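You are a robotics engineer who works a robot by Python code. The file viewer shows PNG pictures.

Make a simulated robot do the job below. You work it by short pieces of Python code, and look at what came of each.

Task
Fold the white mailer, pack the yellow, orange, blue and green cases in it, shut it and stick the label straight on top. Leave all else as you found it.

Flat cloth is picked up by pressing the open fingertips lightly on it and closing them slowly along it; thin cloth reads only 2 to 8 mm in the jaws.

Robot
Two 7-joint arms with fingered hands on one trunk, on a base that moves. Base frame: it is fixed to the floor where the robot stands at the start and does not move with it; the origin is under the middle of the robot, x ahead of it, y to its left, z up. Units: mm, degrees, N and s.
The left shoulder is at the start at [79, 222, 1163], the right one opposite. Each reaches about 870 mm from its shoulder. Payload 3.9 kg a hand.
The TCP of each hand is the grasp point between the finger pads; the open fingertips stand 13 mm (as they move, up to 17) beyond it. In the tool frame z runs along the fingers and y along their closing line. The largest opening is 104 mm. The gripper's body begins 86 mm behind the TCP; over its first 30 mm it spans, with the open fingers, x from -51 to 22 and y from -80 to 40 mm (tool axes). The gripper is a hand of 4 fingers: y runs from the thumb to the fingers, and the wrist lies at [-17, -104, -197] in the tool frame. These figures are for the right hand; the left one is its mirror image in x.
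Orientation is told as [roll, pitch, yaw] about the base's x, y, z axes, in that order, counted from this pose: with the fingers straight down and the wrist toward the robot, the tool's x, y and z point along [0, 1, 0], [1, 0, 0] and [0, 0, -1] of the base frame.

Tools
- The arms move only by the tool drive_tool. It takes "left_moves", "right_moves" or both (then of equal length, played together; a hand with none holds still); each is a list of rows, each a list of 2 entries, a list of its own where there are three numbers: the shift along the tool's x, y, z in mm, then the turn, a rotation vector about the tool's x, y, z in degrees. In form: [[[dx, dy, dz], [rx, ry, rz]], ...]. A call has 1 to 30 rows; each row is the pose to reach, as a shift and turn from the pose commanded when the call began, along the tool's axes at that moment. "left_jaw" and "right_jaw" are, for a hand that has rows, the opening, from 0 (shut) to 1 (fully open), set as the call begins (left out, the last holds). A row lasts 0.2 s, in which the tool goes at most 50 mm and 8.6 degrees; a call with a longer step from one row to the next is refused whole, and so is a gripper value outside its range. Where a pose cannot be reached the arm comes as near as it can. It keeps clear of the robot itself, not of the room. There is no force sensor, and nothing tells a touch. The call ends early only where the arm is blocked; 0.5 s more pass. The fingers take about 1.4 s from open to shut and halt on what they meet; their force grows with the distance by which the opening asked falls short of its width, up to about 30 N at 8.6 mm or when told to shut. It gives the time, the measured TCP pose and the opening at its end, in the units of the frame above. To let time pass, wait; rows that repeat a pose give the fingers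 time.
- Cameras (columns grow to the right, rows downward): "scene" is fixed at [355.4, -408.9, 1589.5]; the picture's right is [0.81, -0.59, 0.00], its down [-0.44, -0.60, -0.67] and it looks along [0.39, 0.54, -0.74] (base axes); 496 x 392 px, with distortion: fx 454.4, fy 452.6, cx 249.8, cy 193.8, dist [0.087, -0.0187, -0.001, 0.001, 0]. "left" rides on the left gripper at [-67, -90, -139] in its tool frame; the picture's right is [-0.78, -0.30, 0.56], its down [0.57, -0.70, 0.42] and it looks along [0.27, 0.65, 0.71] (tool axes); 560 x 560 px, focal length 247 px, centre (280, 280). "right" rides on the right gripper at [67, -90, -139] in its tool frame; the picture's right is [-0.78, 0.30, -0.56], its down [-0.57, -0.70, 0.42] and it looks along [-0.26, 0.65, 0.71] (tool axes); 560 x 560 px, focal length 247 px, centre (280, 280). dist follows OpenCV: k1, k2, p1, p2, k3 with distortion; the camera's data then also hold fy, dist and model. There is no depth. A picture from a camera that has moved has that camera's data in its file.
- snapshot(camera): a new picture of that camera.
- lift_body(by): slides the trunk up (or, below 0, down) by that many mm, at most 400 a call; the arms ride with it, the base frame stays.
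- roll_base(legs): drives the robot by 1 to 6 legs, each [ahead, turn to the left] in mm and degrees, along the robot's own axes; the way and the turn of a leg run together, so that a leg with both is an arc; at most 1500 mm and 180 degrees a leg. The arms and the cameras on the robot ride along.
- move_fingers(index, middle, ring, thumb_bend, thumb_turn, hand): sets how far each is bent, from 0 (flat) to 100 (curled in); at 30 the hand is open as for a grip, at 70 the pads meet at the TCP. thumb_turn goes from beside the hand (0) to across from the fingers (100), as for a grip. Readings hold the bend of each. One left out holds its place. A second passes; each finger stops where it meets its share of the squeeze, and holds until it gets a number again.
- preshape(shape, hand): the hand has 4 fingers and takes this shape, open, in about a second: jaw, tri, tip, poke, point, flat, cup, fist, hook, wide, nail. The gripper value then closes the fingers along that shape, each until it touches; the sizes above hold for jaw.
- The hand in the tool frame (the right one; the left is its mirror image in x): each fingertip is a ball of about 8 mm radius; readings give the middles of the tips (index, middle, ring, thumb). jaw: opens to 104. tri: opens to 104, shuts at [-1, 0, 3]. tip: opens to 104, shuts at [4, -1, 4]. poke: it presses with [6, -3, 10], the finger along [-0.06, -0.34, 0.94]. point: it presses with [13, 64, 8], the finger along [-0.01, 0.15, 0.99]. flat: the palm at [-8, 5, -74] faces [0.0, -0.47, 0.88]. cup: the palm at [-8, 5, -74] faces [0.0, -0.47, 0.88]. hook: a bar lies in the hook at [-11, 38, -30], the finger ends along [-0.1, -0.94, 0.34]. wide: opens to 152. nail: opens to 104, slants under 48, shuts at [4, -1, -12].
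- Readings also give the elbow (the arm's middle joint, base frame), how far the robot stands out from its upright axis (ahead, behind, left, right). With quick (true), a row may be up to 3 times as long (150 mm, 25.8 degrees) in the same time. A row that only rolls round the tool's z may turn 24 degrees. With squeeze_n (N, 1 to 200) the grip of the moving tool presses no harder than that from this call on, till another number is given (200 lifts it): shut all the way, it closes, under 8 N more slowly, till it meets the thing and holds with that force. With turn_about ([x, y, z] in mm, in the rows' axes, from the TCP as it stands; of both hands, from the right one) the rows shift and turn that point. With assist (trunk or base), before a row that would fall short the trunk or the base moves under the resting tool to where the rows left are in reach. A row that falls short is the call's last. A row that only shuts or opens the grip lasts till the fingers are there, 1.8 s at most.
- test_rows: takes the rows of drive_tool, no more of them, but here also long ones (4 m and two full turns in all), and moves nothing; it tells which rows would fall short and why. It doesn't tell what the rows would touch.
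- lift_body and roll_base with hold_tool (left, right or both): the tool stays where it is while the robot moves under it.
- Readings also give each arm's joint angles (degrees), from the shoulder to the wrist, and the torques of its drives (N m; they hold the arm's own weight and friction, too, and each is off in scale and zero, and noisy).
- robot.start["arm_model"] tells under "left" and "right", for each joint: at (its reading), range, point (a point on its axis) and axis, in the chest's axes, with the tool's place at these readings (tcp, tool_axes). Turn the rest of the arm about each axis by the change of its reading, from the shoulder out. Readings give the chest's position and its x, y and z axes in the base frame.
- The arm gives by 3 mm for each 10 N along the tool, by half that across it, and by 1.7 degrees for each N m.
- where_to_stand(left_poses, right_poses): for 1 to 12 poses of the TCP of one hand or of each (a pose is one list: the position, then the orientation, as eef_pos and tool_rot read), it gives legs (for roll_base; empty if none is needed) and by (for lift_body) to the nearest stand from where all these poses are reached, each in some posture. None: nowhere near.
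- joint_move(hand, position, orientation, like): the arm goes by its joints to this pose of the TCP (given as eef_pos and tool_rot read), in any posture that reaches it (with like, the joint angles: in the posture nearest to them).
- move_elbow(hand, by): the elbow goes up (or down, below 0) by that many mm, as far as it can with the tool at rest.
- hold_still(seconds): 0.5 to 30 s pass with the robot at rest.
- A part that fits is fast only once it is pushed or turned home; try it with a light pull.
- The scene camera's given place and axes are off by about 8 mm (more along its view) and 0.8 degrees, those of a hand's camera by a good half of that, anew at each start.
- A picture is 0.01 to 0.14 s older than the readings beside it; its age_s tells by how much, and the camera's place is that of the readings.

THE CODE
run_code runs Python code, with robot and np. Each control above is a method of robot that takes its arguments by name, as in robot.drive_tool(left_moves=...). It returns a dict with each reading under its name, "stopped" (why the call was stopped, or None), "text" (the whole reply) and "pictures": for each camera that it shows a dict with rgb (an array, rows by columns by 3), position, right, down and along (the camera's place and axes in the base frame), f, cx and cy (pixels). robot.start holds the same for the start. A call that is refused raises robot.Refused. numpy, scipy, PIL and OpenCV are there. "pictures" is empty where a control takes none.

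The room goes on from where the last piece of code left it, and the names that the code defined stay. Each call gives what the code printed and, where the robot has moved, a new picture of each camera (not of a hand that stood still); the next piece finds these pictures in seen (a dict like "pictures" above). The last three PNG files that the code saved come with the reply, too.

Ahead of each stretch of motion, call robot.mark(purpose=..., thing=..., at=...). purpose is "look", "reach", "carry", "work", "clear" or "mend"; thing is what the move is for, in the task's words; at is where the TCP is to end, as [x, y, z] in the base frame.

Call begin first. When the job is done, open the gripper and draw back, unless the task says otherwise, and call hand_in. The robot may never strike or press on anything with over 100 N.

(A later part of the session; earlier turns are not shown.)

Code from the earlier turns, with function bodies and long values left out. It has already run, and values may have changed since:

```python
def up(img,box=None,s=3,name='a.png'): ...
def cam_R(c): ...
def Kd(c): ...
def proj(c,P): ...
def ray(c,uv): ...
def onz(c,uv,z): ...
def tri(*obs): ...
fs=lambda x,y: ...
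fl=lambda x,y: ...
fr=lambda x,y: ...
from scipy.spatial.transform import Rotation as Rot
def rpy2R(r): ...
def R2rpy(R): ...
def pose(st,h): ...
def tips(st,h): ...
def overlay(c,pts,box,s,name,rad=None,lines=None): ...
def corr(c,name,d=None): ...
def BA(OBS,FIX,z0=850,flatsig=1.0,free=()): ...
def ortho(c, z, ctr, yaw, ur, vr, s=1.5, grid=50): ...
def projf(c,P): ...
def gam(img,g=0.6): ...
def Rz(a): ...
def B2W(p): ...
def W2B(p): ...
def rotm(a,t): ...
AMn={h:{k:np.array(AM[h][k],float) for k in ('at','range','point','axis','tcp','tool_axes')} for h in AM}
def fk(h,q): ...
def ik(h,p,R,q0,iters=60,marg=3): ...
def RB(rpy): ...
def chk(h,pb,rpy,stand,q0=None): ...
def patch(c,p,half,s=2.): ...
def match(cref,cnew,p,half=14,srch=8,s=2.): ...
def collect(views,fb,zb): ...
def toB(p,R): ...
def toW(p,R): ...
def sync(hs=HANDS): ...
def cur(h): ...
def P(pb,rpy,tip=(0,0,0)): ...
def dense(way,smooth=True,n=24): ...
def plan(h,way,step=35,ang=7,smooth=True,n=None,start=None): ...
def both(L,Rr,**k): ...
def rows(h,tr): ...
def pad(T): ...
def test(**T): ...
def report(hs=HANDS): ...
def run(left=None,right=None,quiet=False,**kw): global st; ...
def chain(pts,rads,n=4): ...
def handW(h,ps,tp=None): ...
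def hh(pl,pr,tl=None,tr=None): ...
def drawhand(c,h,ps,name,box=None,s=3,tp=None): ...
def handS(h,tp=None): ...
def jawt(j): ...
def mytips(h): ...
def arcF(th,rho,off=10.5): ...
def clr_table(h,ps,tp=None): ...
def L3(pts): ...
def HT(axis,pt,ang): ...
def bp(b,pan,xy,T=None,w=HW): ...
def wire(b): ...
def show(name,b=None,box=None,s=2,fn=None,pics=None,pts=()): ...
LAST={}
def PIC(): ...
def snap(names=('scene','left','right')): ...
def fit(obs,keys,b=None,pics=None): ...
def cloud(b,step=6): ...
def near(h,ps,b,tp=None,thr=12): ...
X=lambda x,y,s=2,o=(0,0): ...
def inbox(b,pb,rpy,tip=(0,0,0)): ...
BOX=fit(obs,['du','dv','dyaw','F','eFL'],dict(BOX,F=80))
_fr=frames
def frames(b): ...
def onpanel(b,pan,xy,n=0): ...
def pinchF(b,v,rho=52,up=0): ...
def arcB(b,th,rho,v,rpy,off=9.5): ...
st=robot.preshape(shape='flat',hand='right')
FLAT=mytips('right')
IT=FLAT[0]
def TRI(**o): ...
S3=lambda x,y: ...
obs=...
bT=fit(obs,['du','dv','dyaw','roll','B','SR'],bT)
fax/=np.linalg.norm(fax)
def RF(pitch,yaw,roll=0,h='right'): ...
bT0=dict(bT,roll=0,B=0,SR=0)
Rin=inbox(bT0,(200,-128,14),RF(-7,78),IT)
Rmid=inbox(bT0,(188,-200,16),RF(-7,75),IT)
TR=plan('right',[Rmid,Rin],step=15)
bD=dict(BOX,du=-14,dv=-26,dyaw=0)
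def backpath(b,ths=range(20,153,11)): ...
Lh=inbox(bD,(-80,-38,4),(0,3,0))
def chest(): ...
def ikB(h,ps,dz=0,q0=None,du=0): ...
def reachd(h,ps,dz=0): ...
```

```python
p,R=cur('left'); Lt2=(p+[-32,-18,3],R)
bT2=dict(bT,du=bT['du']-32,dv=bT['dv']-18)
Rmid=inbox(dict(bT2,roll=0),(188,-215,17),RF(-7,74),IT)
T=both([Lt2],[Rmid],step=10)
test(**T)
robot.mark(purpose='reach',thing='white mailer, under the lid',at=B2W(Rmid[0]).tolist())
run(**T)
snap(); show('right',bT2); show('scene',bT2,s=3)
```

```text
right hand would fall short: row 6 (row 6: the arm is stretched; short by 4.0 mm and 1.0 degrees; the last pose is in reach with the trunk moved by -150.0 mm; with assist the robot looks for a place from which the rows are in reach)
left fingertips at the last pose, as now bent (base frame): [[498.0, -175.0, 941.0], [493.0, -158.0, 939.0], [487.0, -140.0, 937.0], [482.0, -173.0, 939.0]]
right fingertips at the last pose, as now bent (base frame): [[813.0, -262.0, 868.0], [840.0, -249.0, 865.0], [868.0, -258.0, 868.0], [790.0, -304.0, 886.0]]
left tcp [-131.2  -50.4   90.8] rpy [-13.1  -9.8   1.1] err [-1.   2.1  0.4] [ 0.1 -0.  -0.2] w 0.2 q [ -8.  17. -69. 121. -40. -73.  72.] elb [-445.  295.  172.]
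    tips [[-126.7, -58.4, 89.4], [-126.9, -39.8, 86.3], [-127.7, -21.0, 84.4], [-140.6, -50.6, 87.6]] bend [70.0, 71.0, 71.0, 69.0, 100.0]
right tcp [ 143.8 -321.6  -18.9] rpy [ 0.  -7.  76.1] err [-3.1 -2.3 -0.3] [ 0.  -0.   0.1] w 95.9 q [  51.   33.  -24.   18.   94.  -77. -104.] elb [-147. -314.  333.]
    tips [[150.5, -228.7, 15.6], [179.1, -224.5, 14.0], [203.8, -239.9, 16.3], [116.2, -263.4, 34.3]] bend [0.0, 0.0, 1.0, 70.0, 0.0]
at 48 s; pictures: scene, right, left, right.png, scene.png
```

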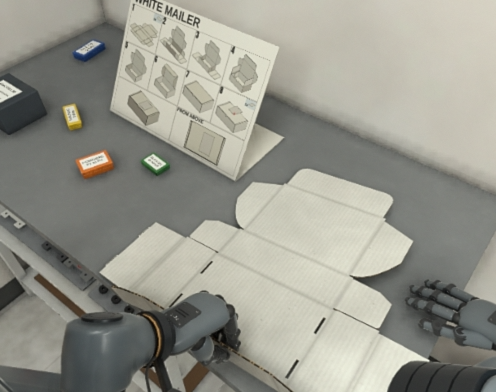

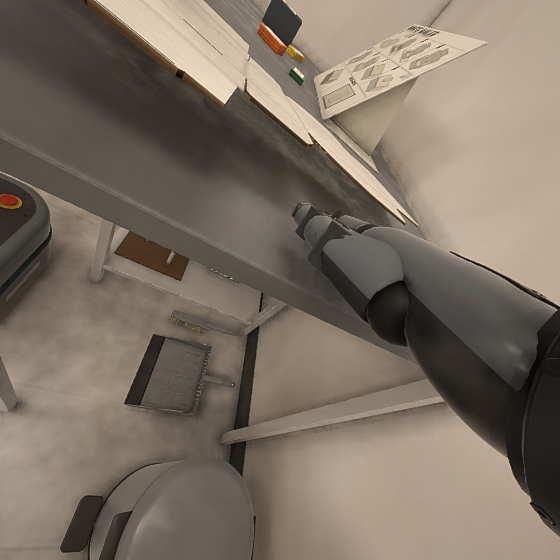

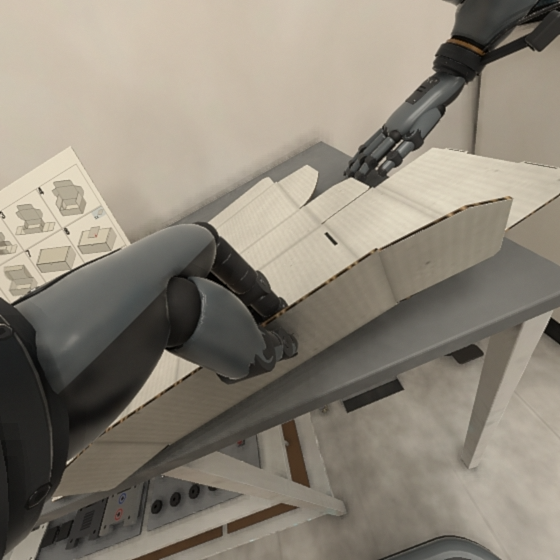

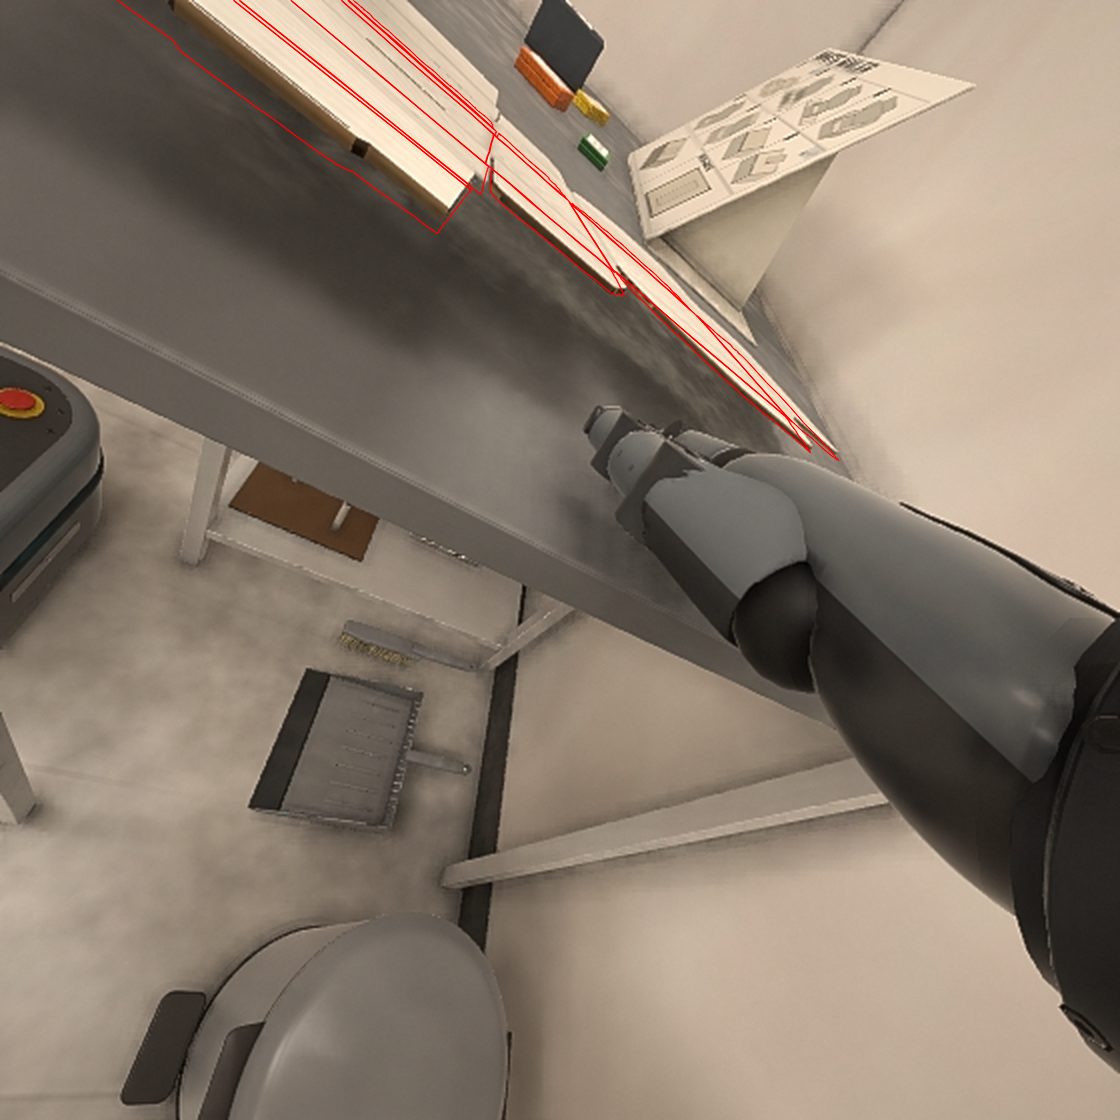

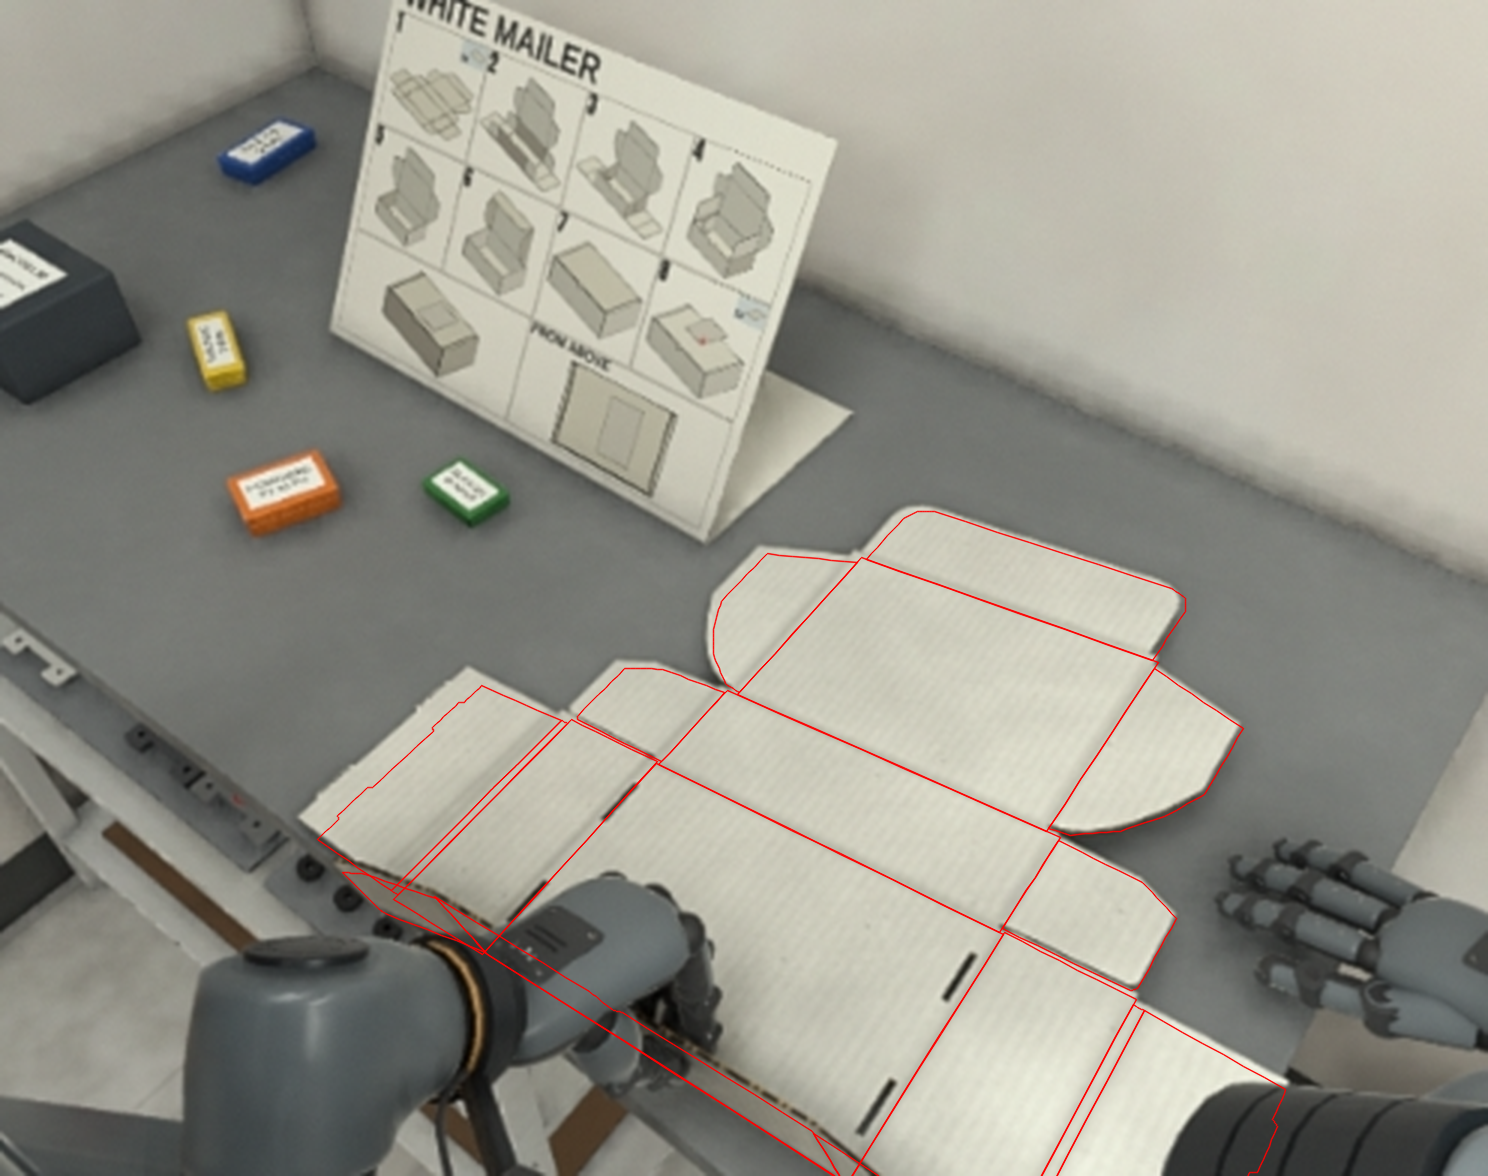

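```python
bT=bT2
Rin=inbox(dict(bT,roll=0),(193,-126,15.5),RF(-6,72),IT)
TR=plan('right',[Rin],step=15)
for w in TR[-4:]: print(near('right',w,bT,FLAT,6),clr_table('right',w,FLAT),reachd('right',w))
t=robot.test_rows(right_moves=rows('right',TR)); print(t['text'][:200])
if 'every row' in t['text']:
    run(right=TR)
    # undo the tilt: same grip, level again
    p,R=cur('left'); Ld=(np.array([p[0],p[1]-22,53.0]),RB((0,-10,0.5)))
    robot.mark(purpose='work',thing='white mailer, set the base down with the lid on the fingers',at=B2W(Ld[0]).tolist())
    run(left=plan('left',[Ld],step=9,ang=3))
    snap(); bD=dict(bT,roll=0,dv=-26,B=20,SR=0,dR=25); show('left',bD); show('scene',bD,s=3)
```

```text
{} (5.3, 'mid') 627
{'idx-dR': 5} (5.0, 'mid') 622
{'thumb-eBR': 6, 'mid-dR': 0, 'ring-dR': 2, 'idx-dR': -4} (4.7, 'mid') 617
{'thumb-eBR': 5, 'mid-dR': -5, 'ring-dR': -3, 'idx-dR': -8} (4.6, 'mid') 615
right hand would fall short: row 3 (row 3: joint 4 at its end (1 is at the shoulder); short by 8.0 mm and 0.0 degrees; another posture of the arm reaches the last pose; with assist the robot looks for
at 48 s; pictures: scene
```

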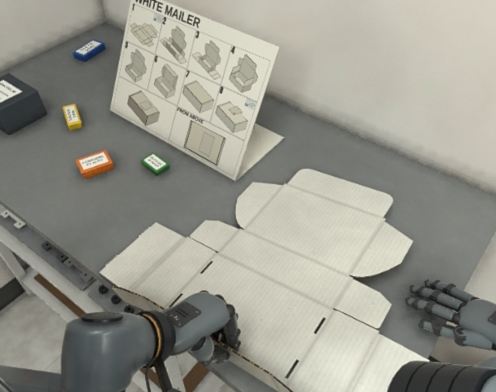

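```python
Rin=inbox(dict(bT,roll=0),(193,-126,15.5),RF(-6,71),IT)
TR=plan('right',[inbox(dict(bT,roll=0),(187,-200,16.5),RF(-7,68),IT),Rin],step=15)
for w in TR: print(near('right',w,bT,FLAT,6),clr_table('right',w,FLAT),reachd('right',w))
t=robot.test_rows(right_moves=rows('right',TR)); print(t['text'][:250])
if 'every row' in t['text']:
    run(right=TR)
    p,R=cur('left'); Ld=(np.array([p[0],p[1]-22,53.0]),RB((0,-10,0.5)))
    robot.mark(purpose='work',thing='white mailer, set the base down with the lid on the fingers',at=B2W(Ld[0]).tolist())
    run(left=plan('left',[Ld],step=9,ang=3))
    snap(); bD=dict(bT,roll=0,dv=-26,B=20,SR=0,dR=25); show('left',bD); show('scene',bD,s=3)
```

```text
{} (6.1, 'mid') 639
{} (5.8, 'mid') 622
{} (5.4, 'mid') 618
{} (5.1, 'mid') 615
{} (4.9, 'mid') 613
{'idx-dR': 5} (4.7, 'mid') 612
{'thumb-eBR': 5, 'mid-dR': 1, 'ring-dR': 2, 'idx-dR': -4} (4.6, 'mid') 612
{'thumb-eBR': 4, 'mid-dR': -4, 'ring-dR': -2, 'idx-dR': -8} (4.6, 'mid') 612
right hand would fall short: row 2 (row 2: joint 4 at its end (1 is at the shoulder); short by 11.0 mm and 3.0 degrees; another posture of the arm reaches the last pose; with assist the robot looks for a place from which the rows are in reach)
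right
at 48 s; pictures: scene
```

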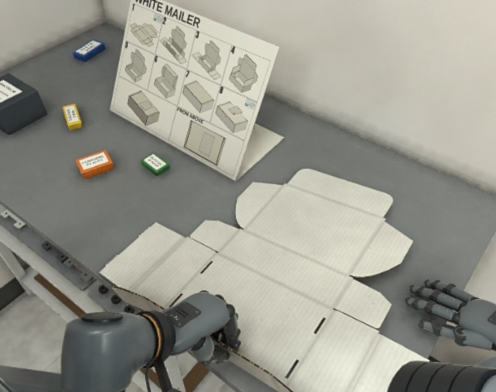

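```python
q=np.array(st['right_joint angles']); print(q)
def wristc(h,q):
    p,R,pts,ax=fk(h,q); return p+R@np.array([-17 if h=='right' else 17,-104,-197])
for q4 in range(2,60,5):
    qq=q.copy();qq[3]=q4; print(q4,round(np.linalg.norm(wristc('right',qq)-AMn['right']['point'][1]),1),end=' | ')
tgt=inbox(dict(bT,roll=0),(187,-205,22),RF(-7,68),IT)
q1,e,a,pts=ikB('right',tgt,q0=[38,33,-15,50,75,-80,-85]); print('\n',q1,e,a)
c,A=chest()
def tipq(h,q,tip): p,R,_,_=fk(h,q); return W2B(A@(p+R@tip)+c)
for t in np.linspace(0,1,7): print(tipq('right',q+(q1-q)*t,FLAT[1]))
for way in ([inbox(dict(bT,roll=0),(187,-205,40),RF(0,68),IT),Rin],[Rin]):
    for stp in (40,8):
        print(robot.test_rows(right_moves=rows('right',plan('right',way,step=stp)))['text'][:160])
```

```text
[  51.    32.8  -23.6   17.6   93.8  -76.7 -103.5]
2 637.6 | 7 642.1 | 12 645.4 | 17 647.4 | 22 648.2 | 27 647.8 | 32 646.2 | 37 643.3 | 42 639.3 | 47 634.0 | 52 627.5 | 57 619.9 | 
 [ 31.   34.1  -9.4  52.7  80.5 -74.6 -82.6] 0.0005088652842769165 0.0003770427526142172
[ 179.5 -225.5   14.5]
[ 179.4 -218.9   10.3]
[ 179.5 -214.1    8.2]
[ 179.8 -211.4    8.1]
[ 180.3 -210.7   10. ]
[ 180.9 -212.1   13.7]
[ 181.3 -215.6   19.3]
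right hand would fall short: row 1 (row 1: joint 4 at its end (1 is at the shoulder); short by 8.0 mm and 1.0 degrees; another posture of the arm reaches the la
right hand would fall short: row 3 (row 3: joint 4 at its end (1 is at the shoulder); short by 8.0 mm and 2.0 degrees; another posture of the arm reaches the la
right hand would fall short: row 2 (row 2: joint 4 at its end (1 is at the shoulder); short by 31.0 mm and 1.0 degrees; another posture of the arm reaches the l
every row is in reach
right fingertips at the last pose, as now bent (base frame): [[791.0, -176.0, 867.0], [818.0, -165.0, 864.0], [846.0, -175.0, 867.0], [765
at 48 s; pictures: scene
```

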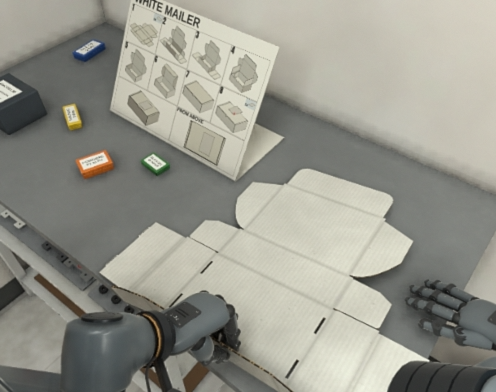

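```python
TR=plan('right',[Rin],step=8)
run(right=TR)
```

```text
right tcp [ 144.6 -234.9  -19.4] rpy [-0. -6. 73.] err [ 0.8 -4.5 -0.9] [ 0. -0. -0.] w 95.9 q [ 33.  34. -23.  58.  85. -67. -76.] elb [-214. -342.  271.]
    tips [[156.4, -142.0, 13.5], [185.5, -139.3, 10.5], [209.1, -156.1, 14.1], [120.4, -174.5, 32.9]] bend [0.0, 0.0, 1.0, 70.0, 0.0]
at 51 s; pictures: scene, right
```

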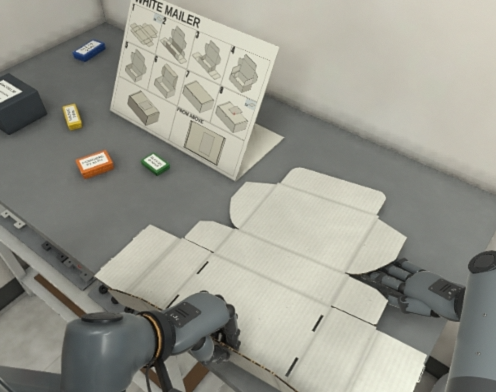

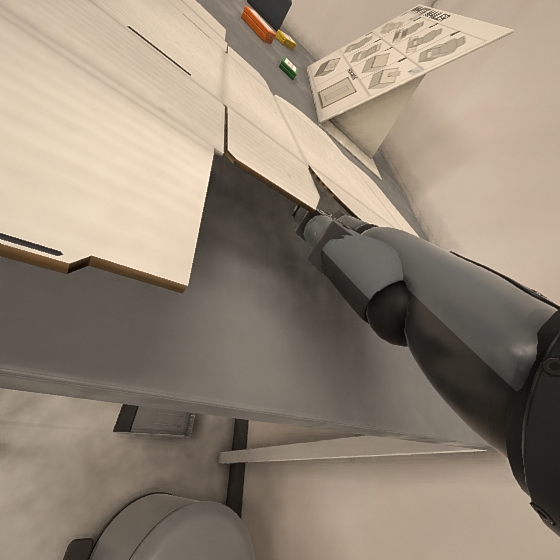

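```python
p,R=cur('left'); Ld=(np.array([p[0],p[1]-24,53.0]),RB((0,-10,-1.5)))
robot.mark(purpose='work',thing='white mailer, set the base down with the lid on the fingers',at=B2W(Ld[0]).tolist())
run(left=plan('left',[Ld],step=9,ang=3))
snap(); bD=dict(bT,roll=0,dv=-26,B=15,SR=0,dR=15); show('left',bD); show('scene',bD,s=3); show('right',None)
```

```text
left tcp [-130.8  -74.3   54.4] rpy [  0.1 -10.   -1.6] err [-0.5  2.3  1.4] [ 0.1 -0.  -0.1] w 0.2 q [ -4.   8. -73. 107. -45. -81.  70.] elb [-420.  247.  168.]
    tips [[-126.3, -81.7, 51.3], [-125.9, -63.9, 51.9], [-128.2, -46.0, 55.2], [-140.2, -75.0, 49.8]] bend [70.0, 71.0, 72.0, 69.0, 100.0]
at 53 s; pictures: scene, left, left.png, scene.png, right.png
```

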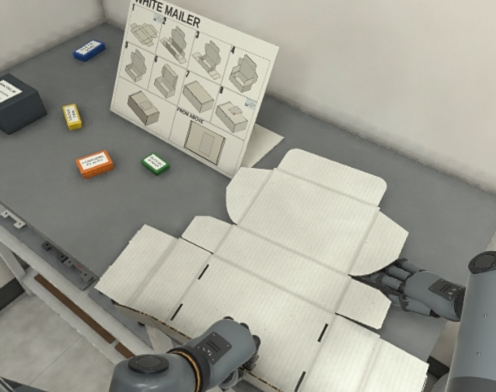

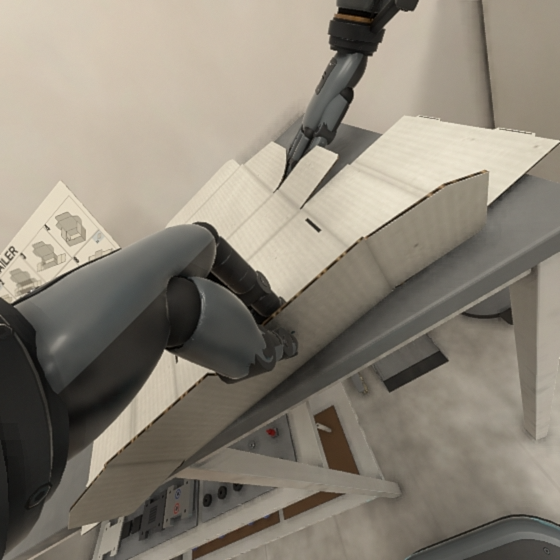

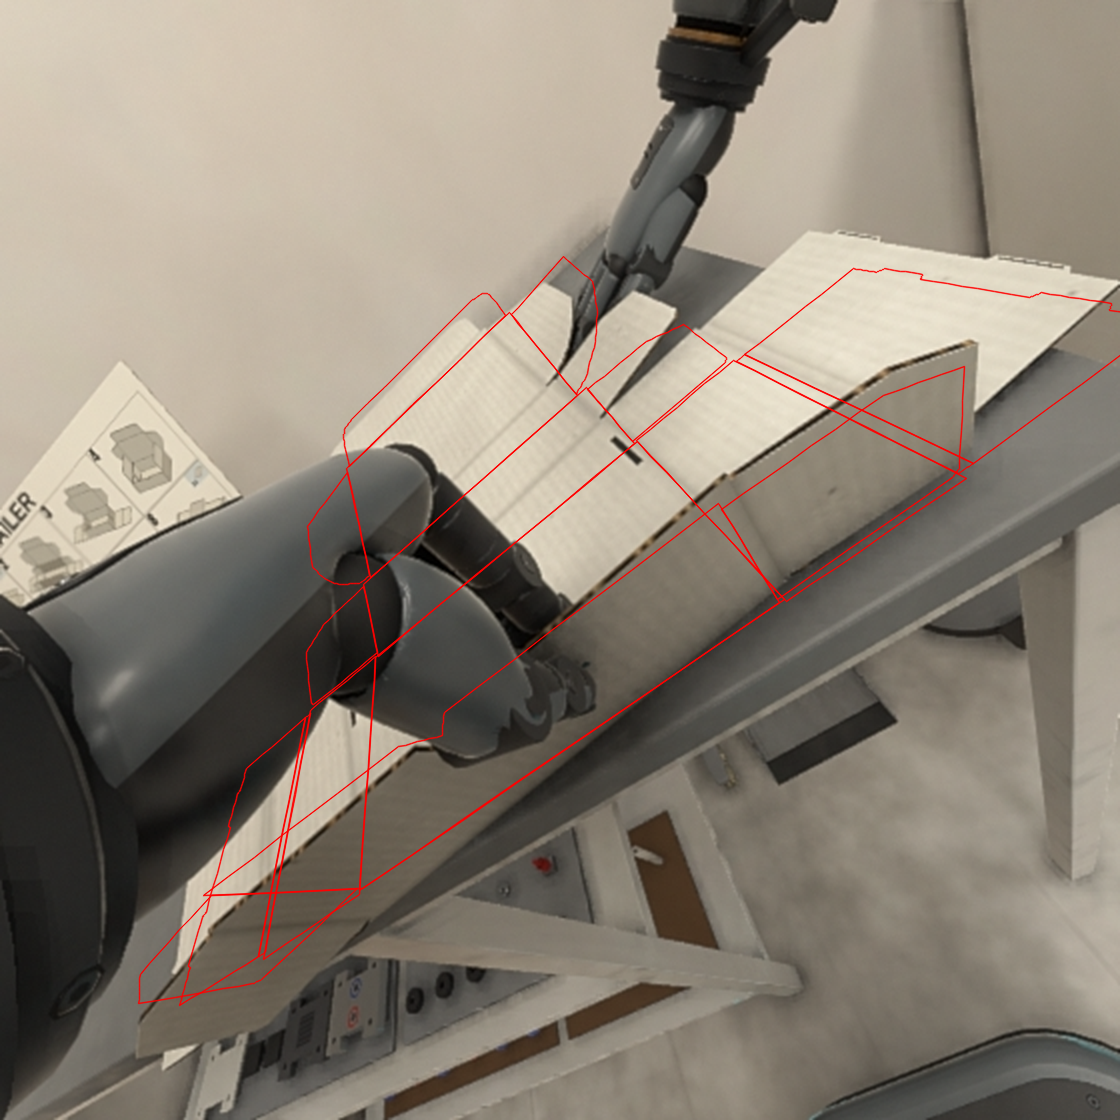

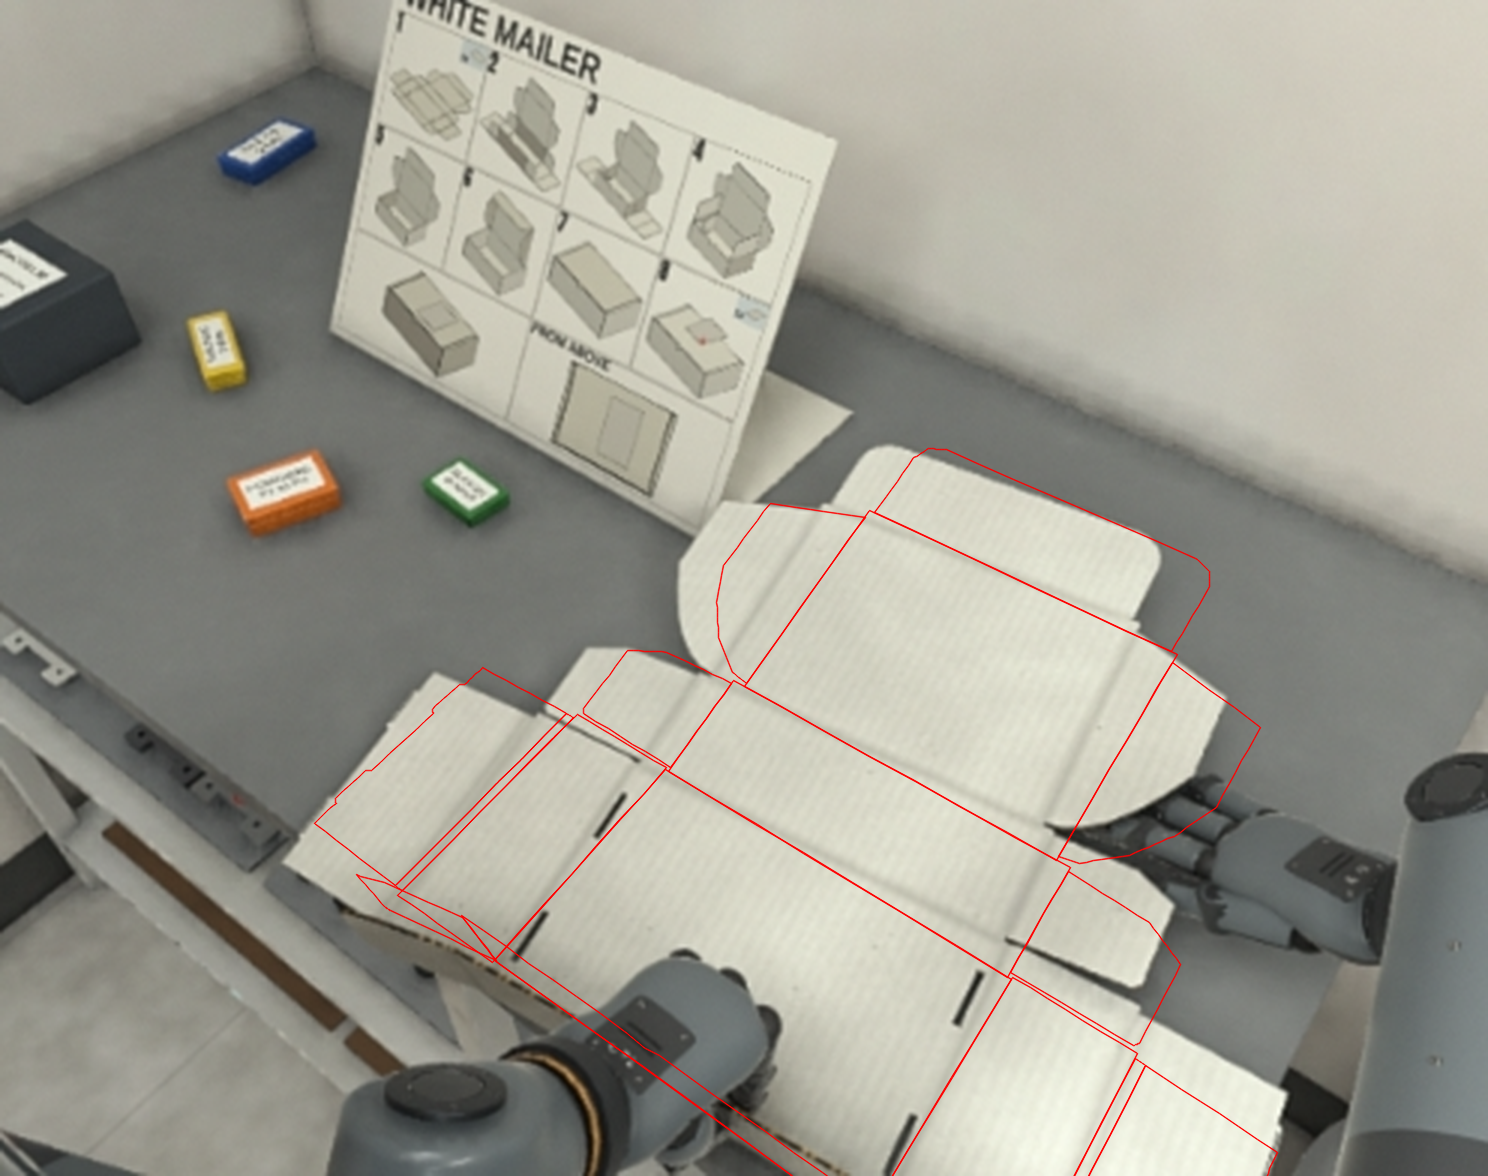

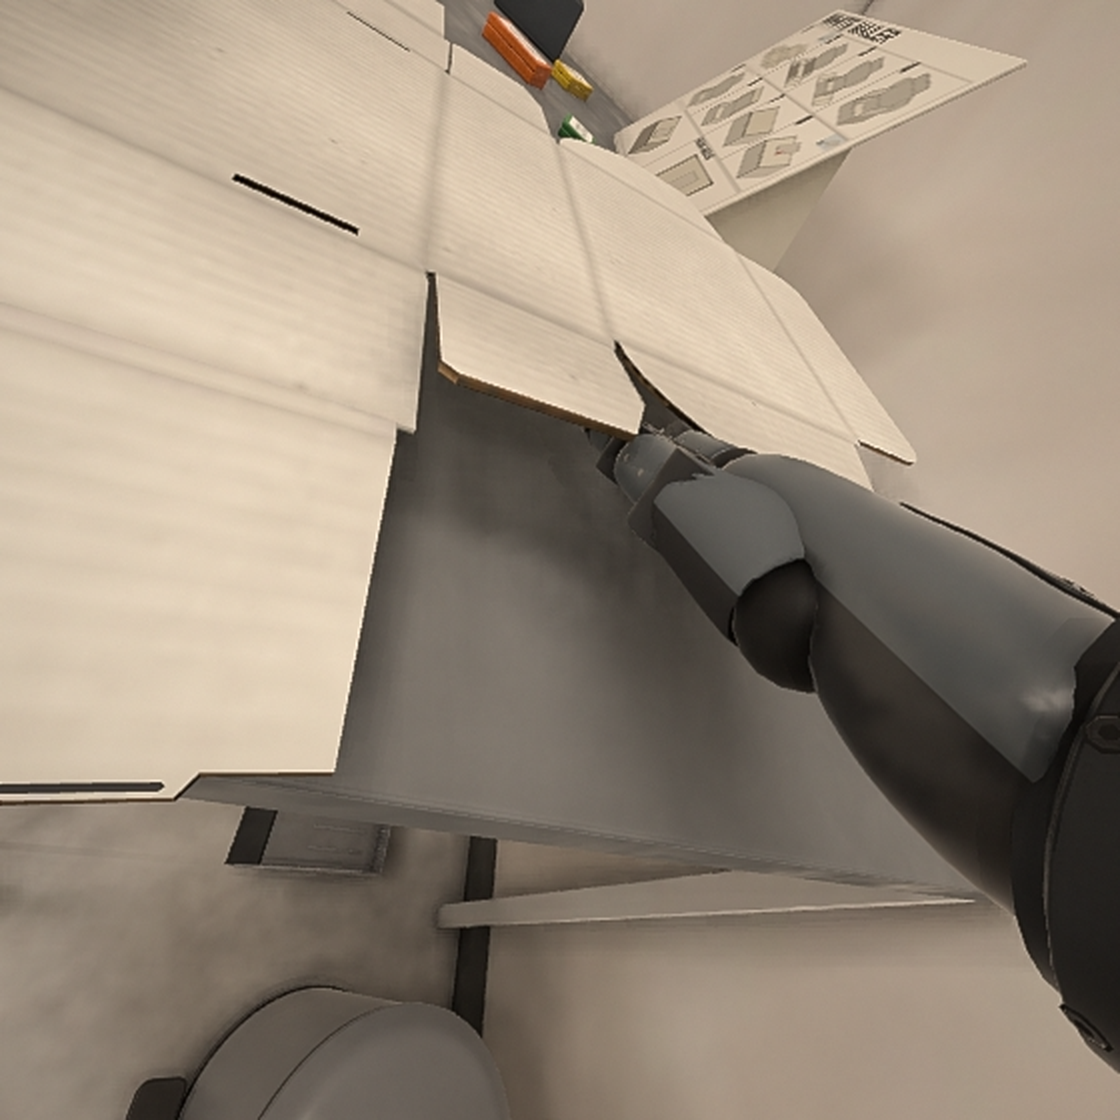

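```python
def frames(b):
    T=_fr(b); G=T['base']; M=np.eye(4)
    if b.get('roll',0): M=HT((1,0,0),(0,125 if b['roll']<0 else -125,0),b['roll'])
    if b.get('pitch',0): M=HT((0,-1,0),(-81,0,0),b['pitch'])@M
    M=G@M@np.linalg.inv(G)
    return {k:M@v for k,v in T.items()}
obs=[('scene','base',(59.7,-119),S3(979,972)),('scene','base',(26.5,-119),S3(958,1024)),('scene','base',(59.7,119),S3(624,795)),('scene','base',(26.5,119),S3(597,836)),('scene','base',(-59.7,119),S3(515,960)),('right','base',(59.7,-119),X(357,232)),('right','base',(26.5,-119),X(235,177)),('right','base',(59.7,119),X(408,50)),
('left','base',(59.7,-119),X(614,439)),('scene','lid',(315,114),S3(823,505)),('scene','lid',(315,-114),S3(1139,624)),('right','lid',(315,-114),X(860,444)),('right','lid',(157,-114),X(617,343)),('left','F',(-157,-122.7),X(724,475)),('scene','iR',(76,-280),S3(1286,1093)),('right','iR',(76,-280),X(335,772))]
bb=fit(obs,['du','dv','dyaw','roll','pitch','B','lid','F','SR'],dict(bD,roll=-1,pitch=3))
```

```text
{'du': -47.8, 'dv': -25.9, 'dyaw': 7.2, 'roll': -0.4, 'pitch': 8.3, 'B': -0.1, 'lid': 1.6, 'F': 88.2, 'SR': -1.3} res [ 1.2 -0.  -0.2  0.3  1.  -0.6  0.2  0.4  0.   0.1  0.7 -0.1  0.7  0.   0.6  0.3 -0.6  0.5  1.  -0.5  0.2  0.1 -0.3 -0.2 -2.7 -1.7  0.6 -0.8 -0.   0.8  0.
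 -0.2]
at 53 s; pictures: none, as the robot has not moved
```

```python
bD=dict(bb,roll=0,pitch=0,F=80,SR=0,du=bb['du']-1)
Lh=inbox(bD,(-79,-40,4.5),(0,2,-3))
TL=plan('left',[Lh],step=8)
robot.mark(purpose='work',thing='white mailer, hold the base down',at=B2W(Lh[0]).tolist())
run(left=[cur('left')]*3+TL,left_jaw=1.0)
print(st['left_joint torques'])
snap(); bD.update(B=18,dR=20); show('left',bD); show('scene',bD,s=3); show('right',None)
```

```text
left tcp [-122.3  -76.5   12.1] rpy [-0.1  0.2  4.3] err [-0.1 -1.1  7.6] [ 0.  -1.8  0.1] w 100.4 q [ -4.   2. -67.  99. -37. -83.  70.] elb [-416.  217.  166.]
    tips [[-62.6, -83.9, 9.6], [-62.0, -61.4, 8.7], [-65.4, -37.0, 11.5], [-181.5, -80.6, 11.6]] bend [31.0, 30.0, 30.0, 29.0, 98.0]
[0.41, -3.84, 0.18, 2.24, 1.57, -0.35, 0.07]
at 57 s; pictures: scene, left, left.png, scene.png, right.png
```

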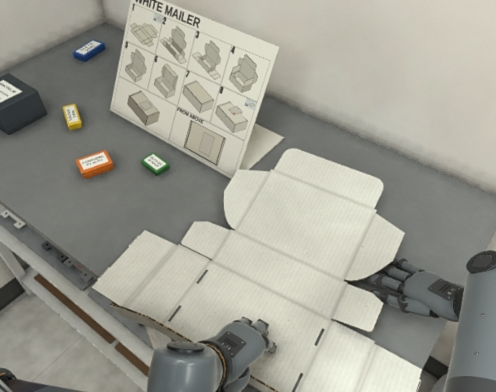

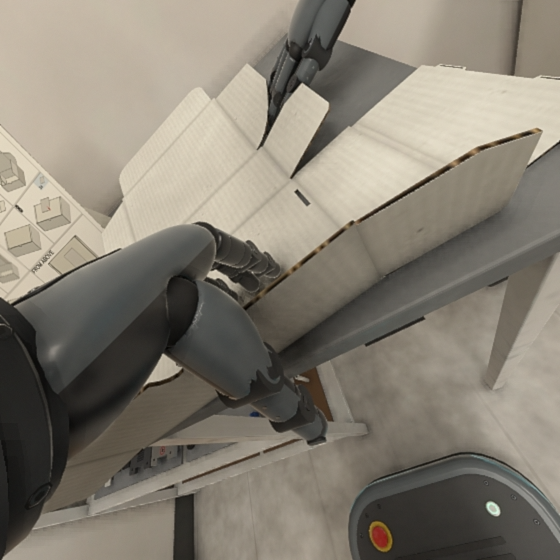

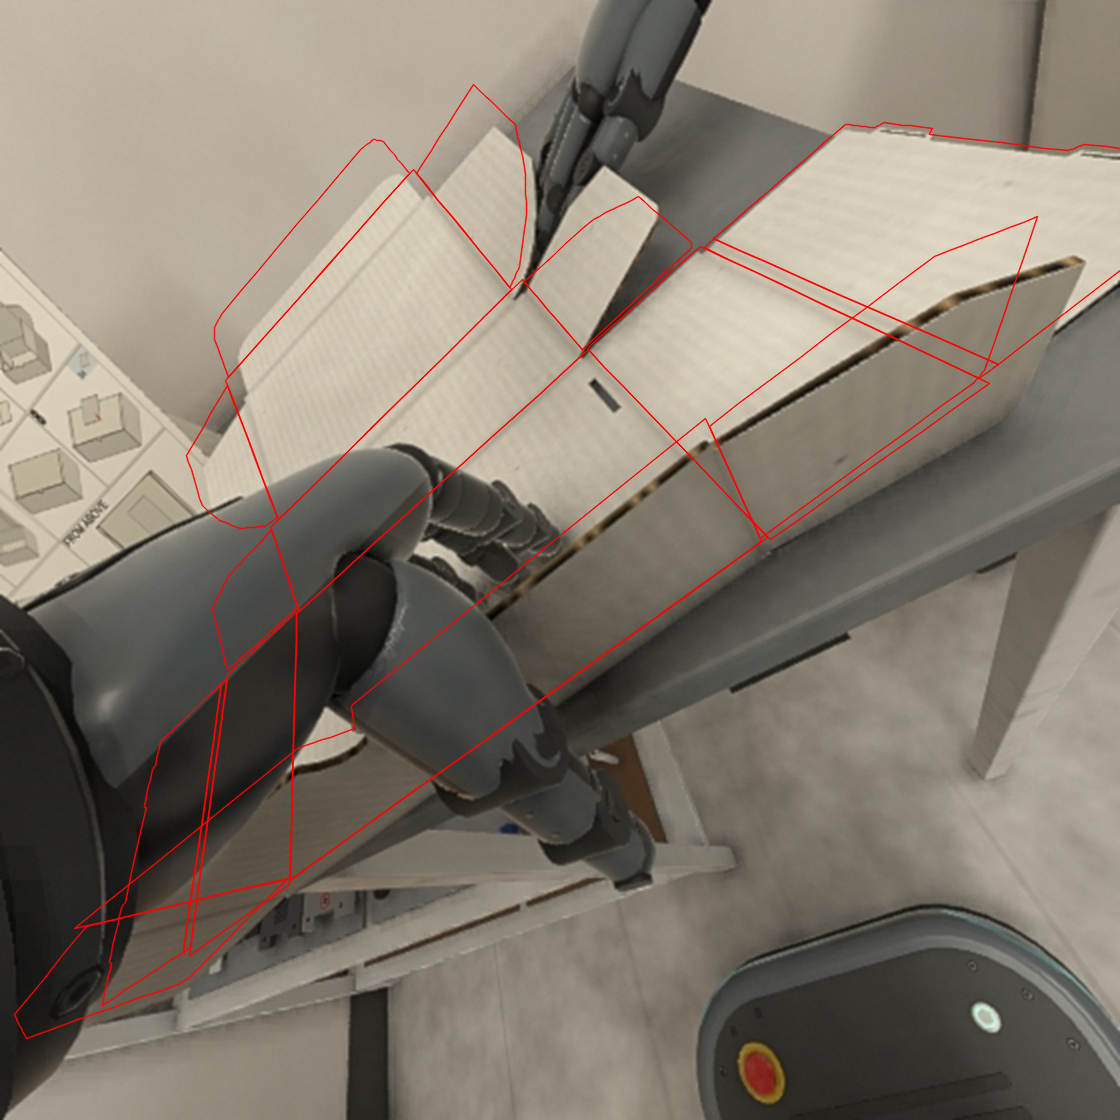

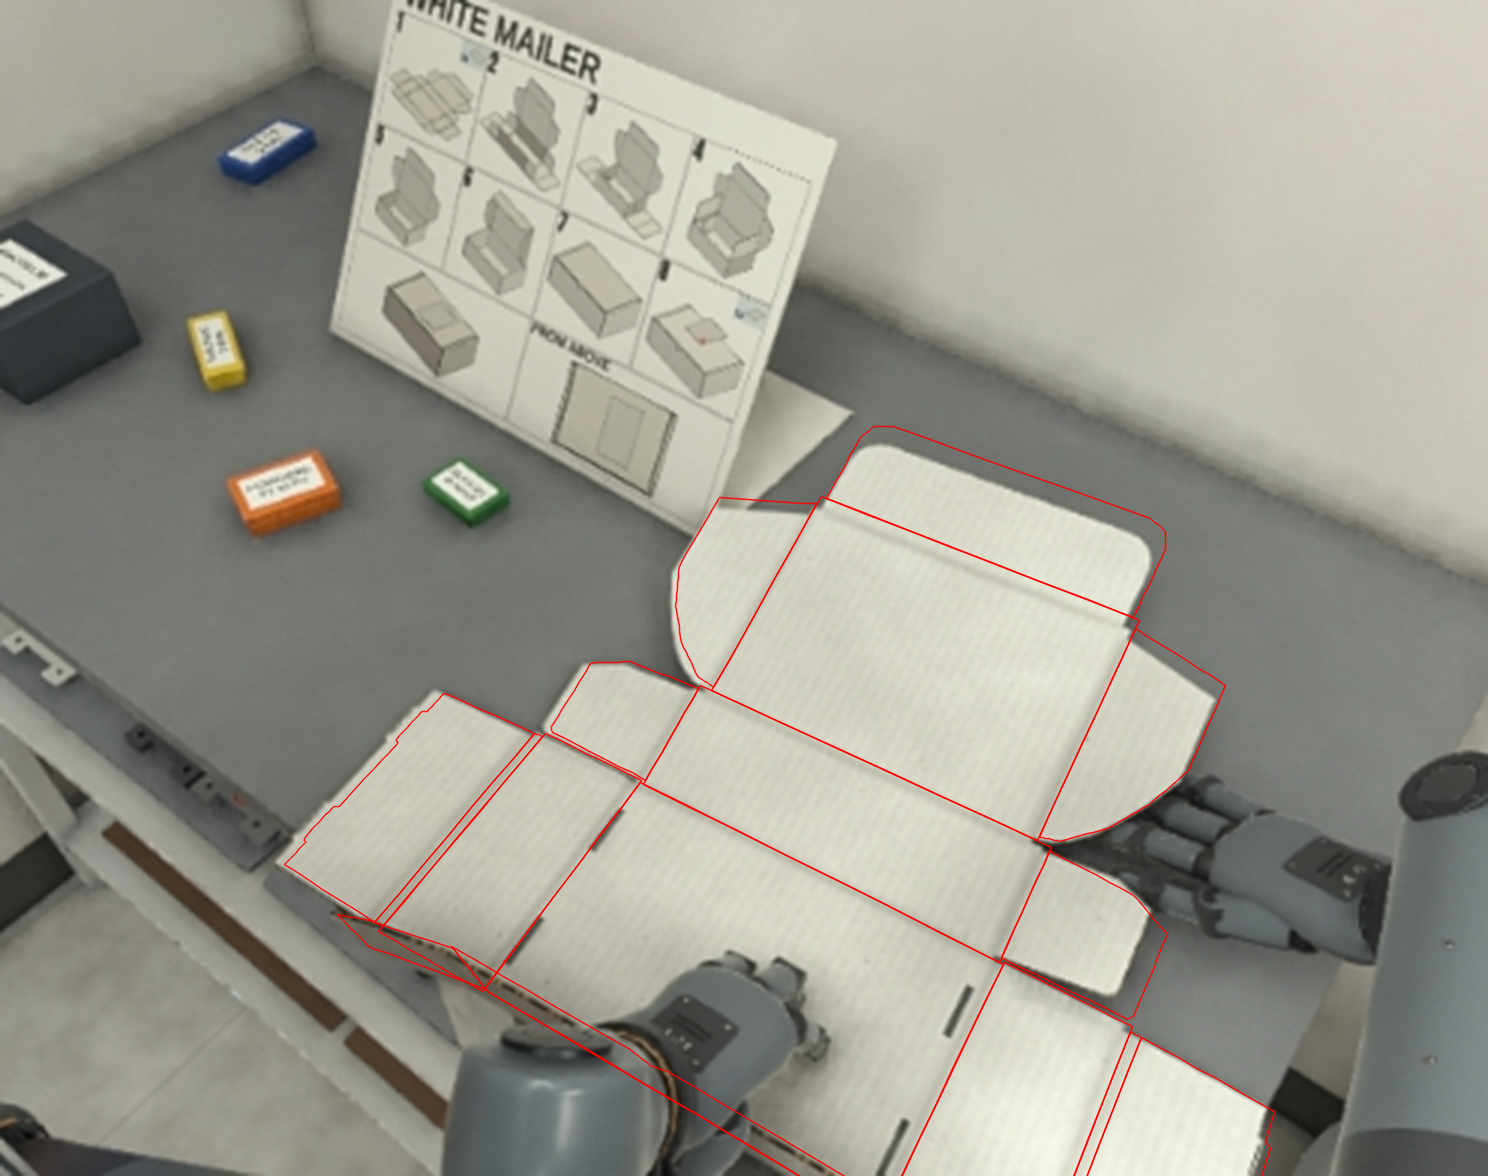

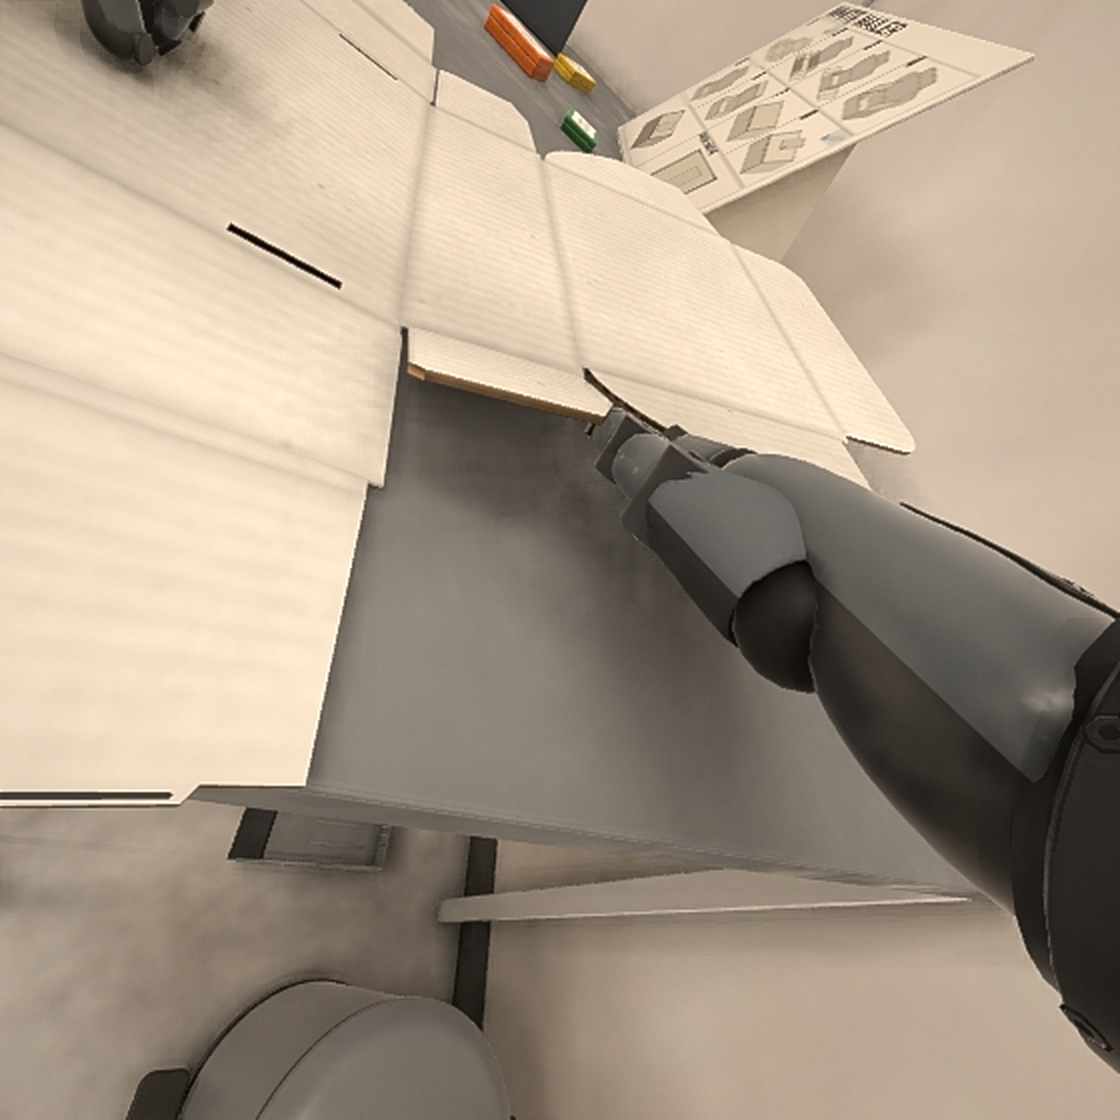

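```python
obs=[('scene','base',(59.7,-119),S3(970,987)),('scene','base',(26.5,-119),S3(948,1036)),('scene','base',(59.7,119),S3(620,811)),('scene','base',(26.5,119),S3(593,849)),('scene','base',(-59.7,119),S3(508,963)),('right','base',(59.7,-119),X(340,287)),('right','base',(26.5,-119),X(229,226)),('right','base',(59.7,119),X(396,79)),
('left','base',(59.7,-119),X(592,383)),('left','base',(26.5,-119),X(617,408)),('right','lid',(315,-114),X(846,438)),('right','lid',(157,-114),X(585,370)),('left','F',(-157,-122.7),X(706,443)),('right','iR',(76,-280),X(306,785)),('left','eFR',(-138.5,-199.5),X(1082,259))]
bD=fit(obs,['du','dv','dyaw','B','lid','F','eFR'],bD)
def backpath(b,ths):
    o=[]
    for th in ths:
        rho=np.interp(th,[20,55,105,130],[108,100,70,62]); v=np.interp(th,[20,60,90],[-122,-102,-88])
        o.append((th,arcB(b,th,rho,v,RF(np.interp(th,[20,60,105,150],[-6,-4,0,15]),np.interp(th,[20,75,110],[70,84,93]),np.interp(th,[20,45,90,115,150],[0,10,42,42,22])))))
    return o
BP=backpath(bD,range(20,153,11))
for th,w in BP:
    b_=dict(bD,B=min(th,146),lid=min(0,130-min(th,146)))
    print(th,near('right',w,b_,FLAT,4),float(hh(Lh,w,None,FLAT)[0]),reachd('right',w))
TR=plan('right',[w for _,w in BP],step=10)
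print(len(TR)); test(right=TR)
```

```text
{'du': -49.9, 'dv': -23.3, 'dyaw': 7.0, 'B': 10.3, 'lid': 5.1, 'F': 77.0, 'eFR': -6.8} res [ 1.1  0.4  0.4  0.3  1.9 -0.6  0.9 -0.   0.8 -0.4  1.4 -4.3  0.9 -4.   2.1 -0.9 -0.7 -2.8 -0.3 -0.6  1.7  1.9 -0.9 -0.3  0.8 -0.7  0.  -1.7  0.7 -1.2]
20 {'idx-lid': 3, 'mid-dR': -2, 'idx-dR': -10} 181.2 613
31 {'idx-lid': -1, 'mid-dR': -1, 'idx-dR': -9} 174.9 608
42 {'idx-lid': -4, 'mid-dR': 3, 'idx-dR': -9} 167.2 602
53 {'idx-lid': -5, 'thumb-dR': 2, 'idx-dR': -11, 'palm-dR': -3} 159.1 597
64 {'idx-lid': -5, 'thumb-dR': -4, 'idx-dR': -5, 'palm-dR': -1} 148.1 592
75 {'idx-lid': -1, 'thumb-dR': -10, 'idx-dR': -1} 132.3 587
86 {'idx-B': 2, 'idx-lid': 1, 'thumb-dR': -9} 115.0 585
97 {'idx-B': 1, 'thumb-lid': -3, 'idx-lid': 1, 'thumb-dR': -8} 99.4 582
108 {'idx-B': 1, 'thumb-lid': -1, 'idx-lid': 3, 'thumb-dR': -2} 85.8 578
119 {'idx-B': 1} 73.8 563
130 {'idx-B': 1} 63.6 545
141 {'idx-B': 1} 53.8 526
152 {'mid-B': -2, 'idx-B': -5} 45.6 512
24
every row is in reach
right fingertips at the last pose, as now bent (base frame): [[626.0, -192.0, 888.0], [648.0, -178.0, 874.0], [678.0, -180.0, 874.0], [617.0, -223.0, 928.0]]
at 57 s; pictures: scene
```

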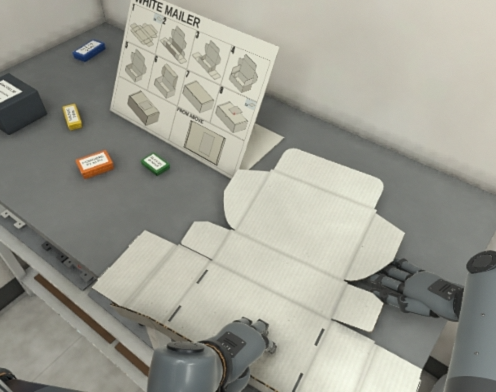

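```python
TR=plan('right',[w for th,w in BP if th<=108],step=10)
robot.mark(purpose='work',thing='white mailer, fold the back wall up',at=B2W(BP[-1][1][0]).tolist())
run(right=TR); report(['left'])
snap(); b_=dict(bD,B=108,lid=0,dR=10); show('left',b_); show('scene',b_,s=3); show('right',b_)
```

```text
right tcp [  14.1 -200.1   56.1] rpy [35.1  6.4 77.7] err [ 2.5 -1.6  4.1] [ 1.  -0.2 -1.7] w 0.1 q [ 32.  41. -28.  74.  94. -96. -42.] elb [-221. -366.  283.]
    tips [[44.0, -95.4, 86.3], [56.3, -100.5, 53.3], [78.7, -115.6, 42.3], [20.9, -136.9, 112.3]] bend [0.0, 0.0, 1.0, 33.0, 0.0]
left tcp [-123.7  -74.2   12.8] rpy [ 0.3 -0.2  5.1] err [-1.5  1.2  8.3] [ 0.5 -2.2  0.9] w 101.2 q [ -4.   2. -67.  99. -38. -83.  70.] elb [-414.  217.  167.]
    tips [[-63.9, -80.8, 10.6], [-67.1, -58.4, 8.7], [-67.3, -33.9, 12.9], [-182.9, -79.2, 11.9]] bend [31.0, 31.0, 30.0, 30.0, 98.0]
at 62 s; pictures: scene, right, left.png, scene.png, right.png
```

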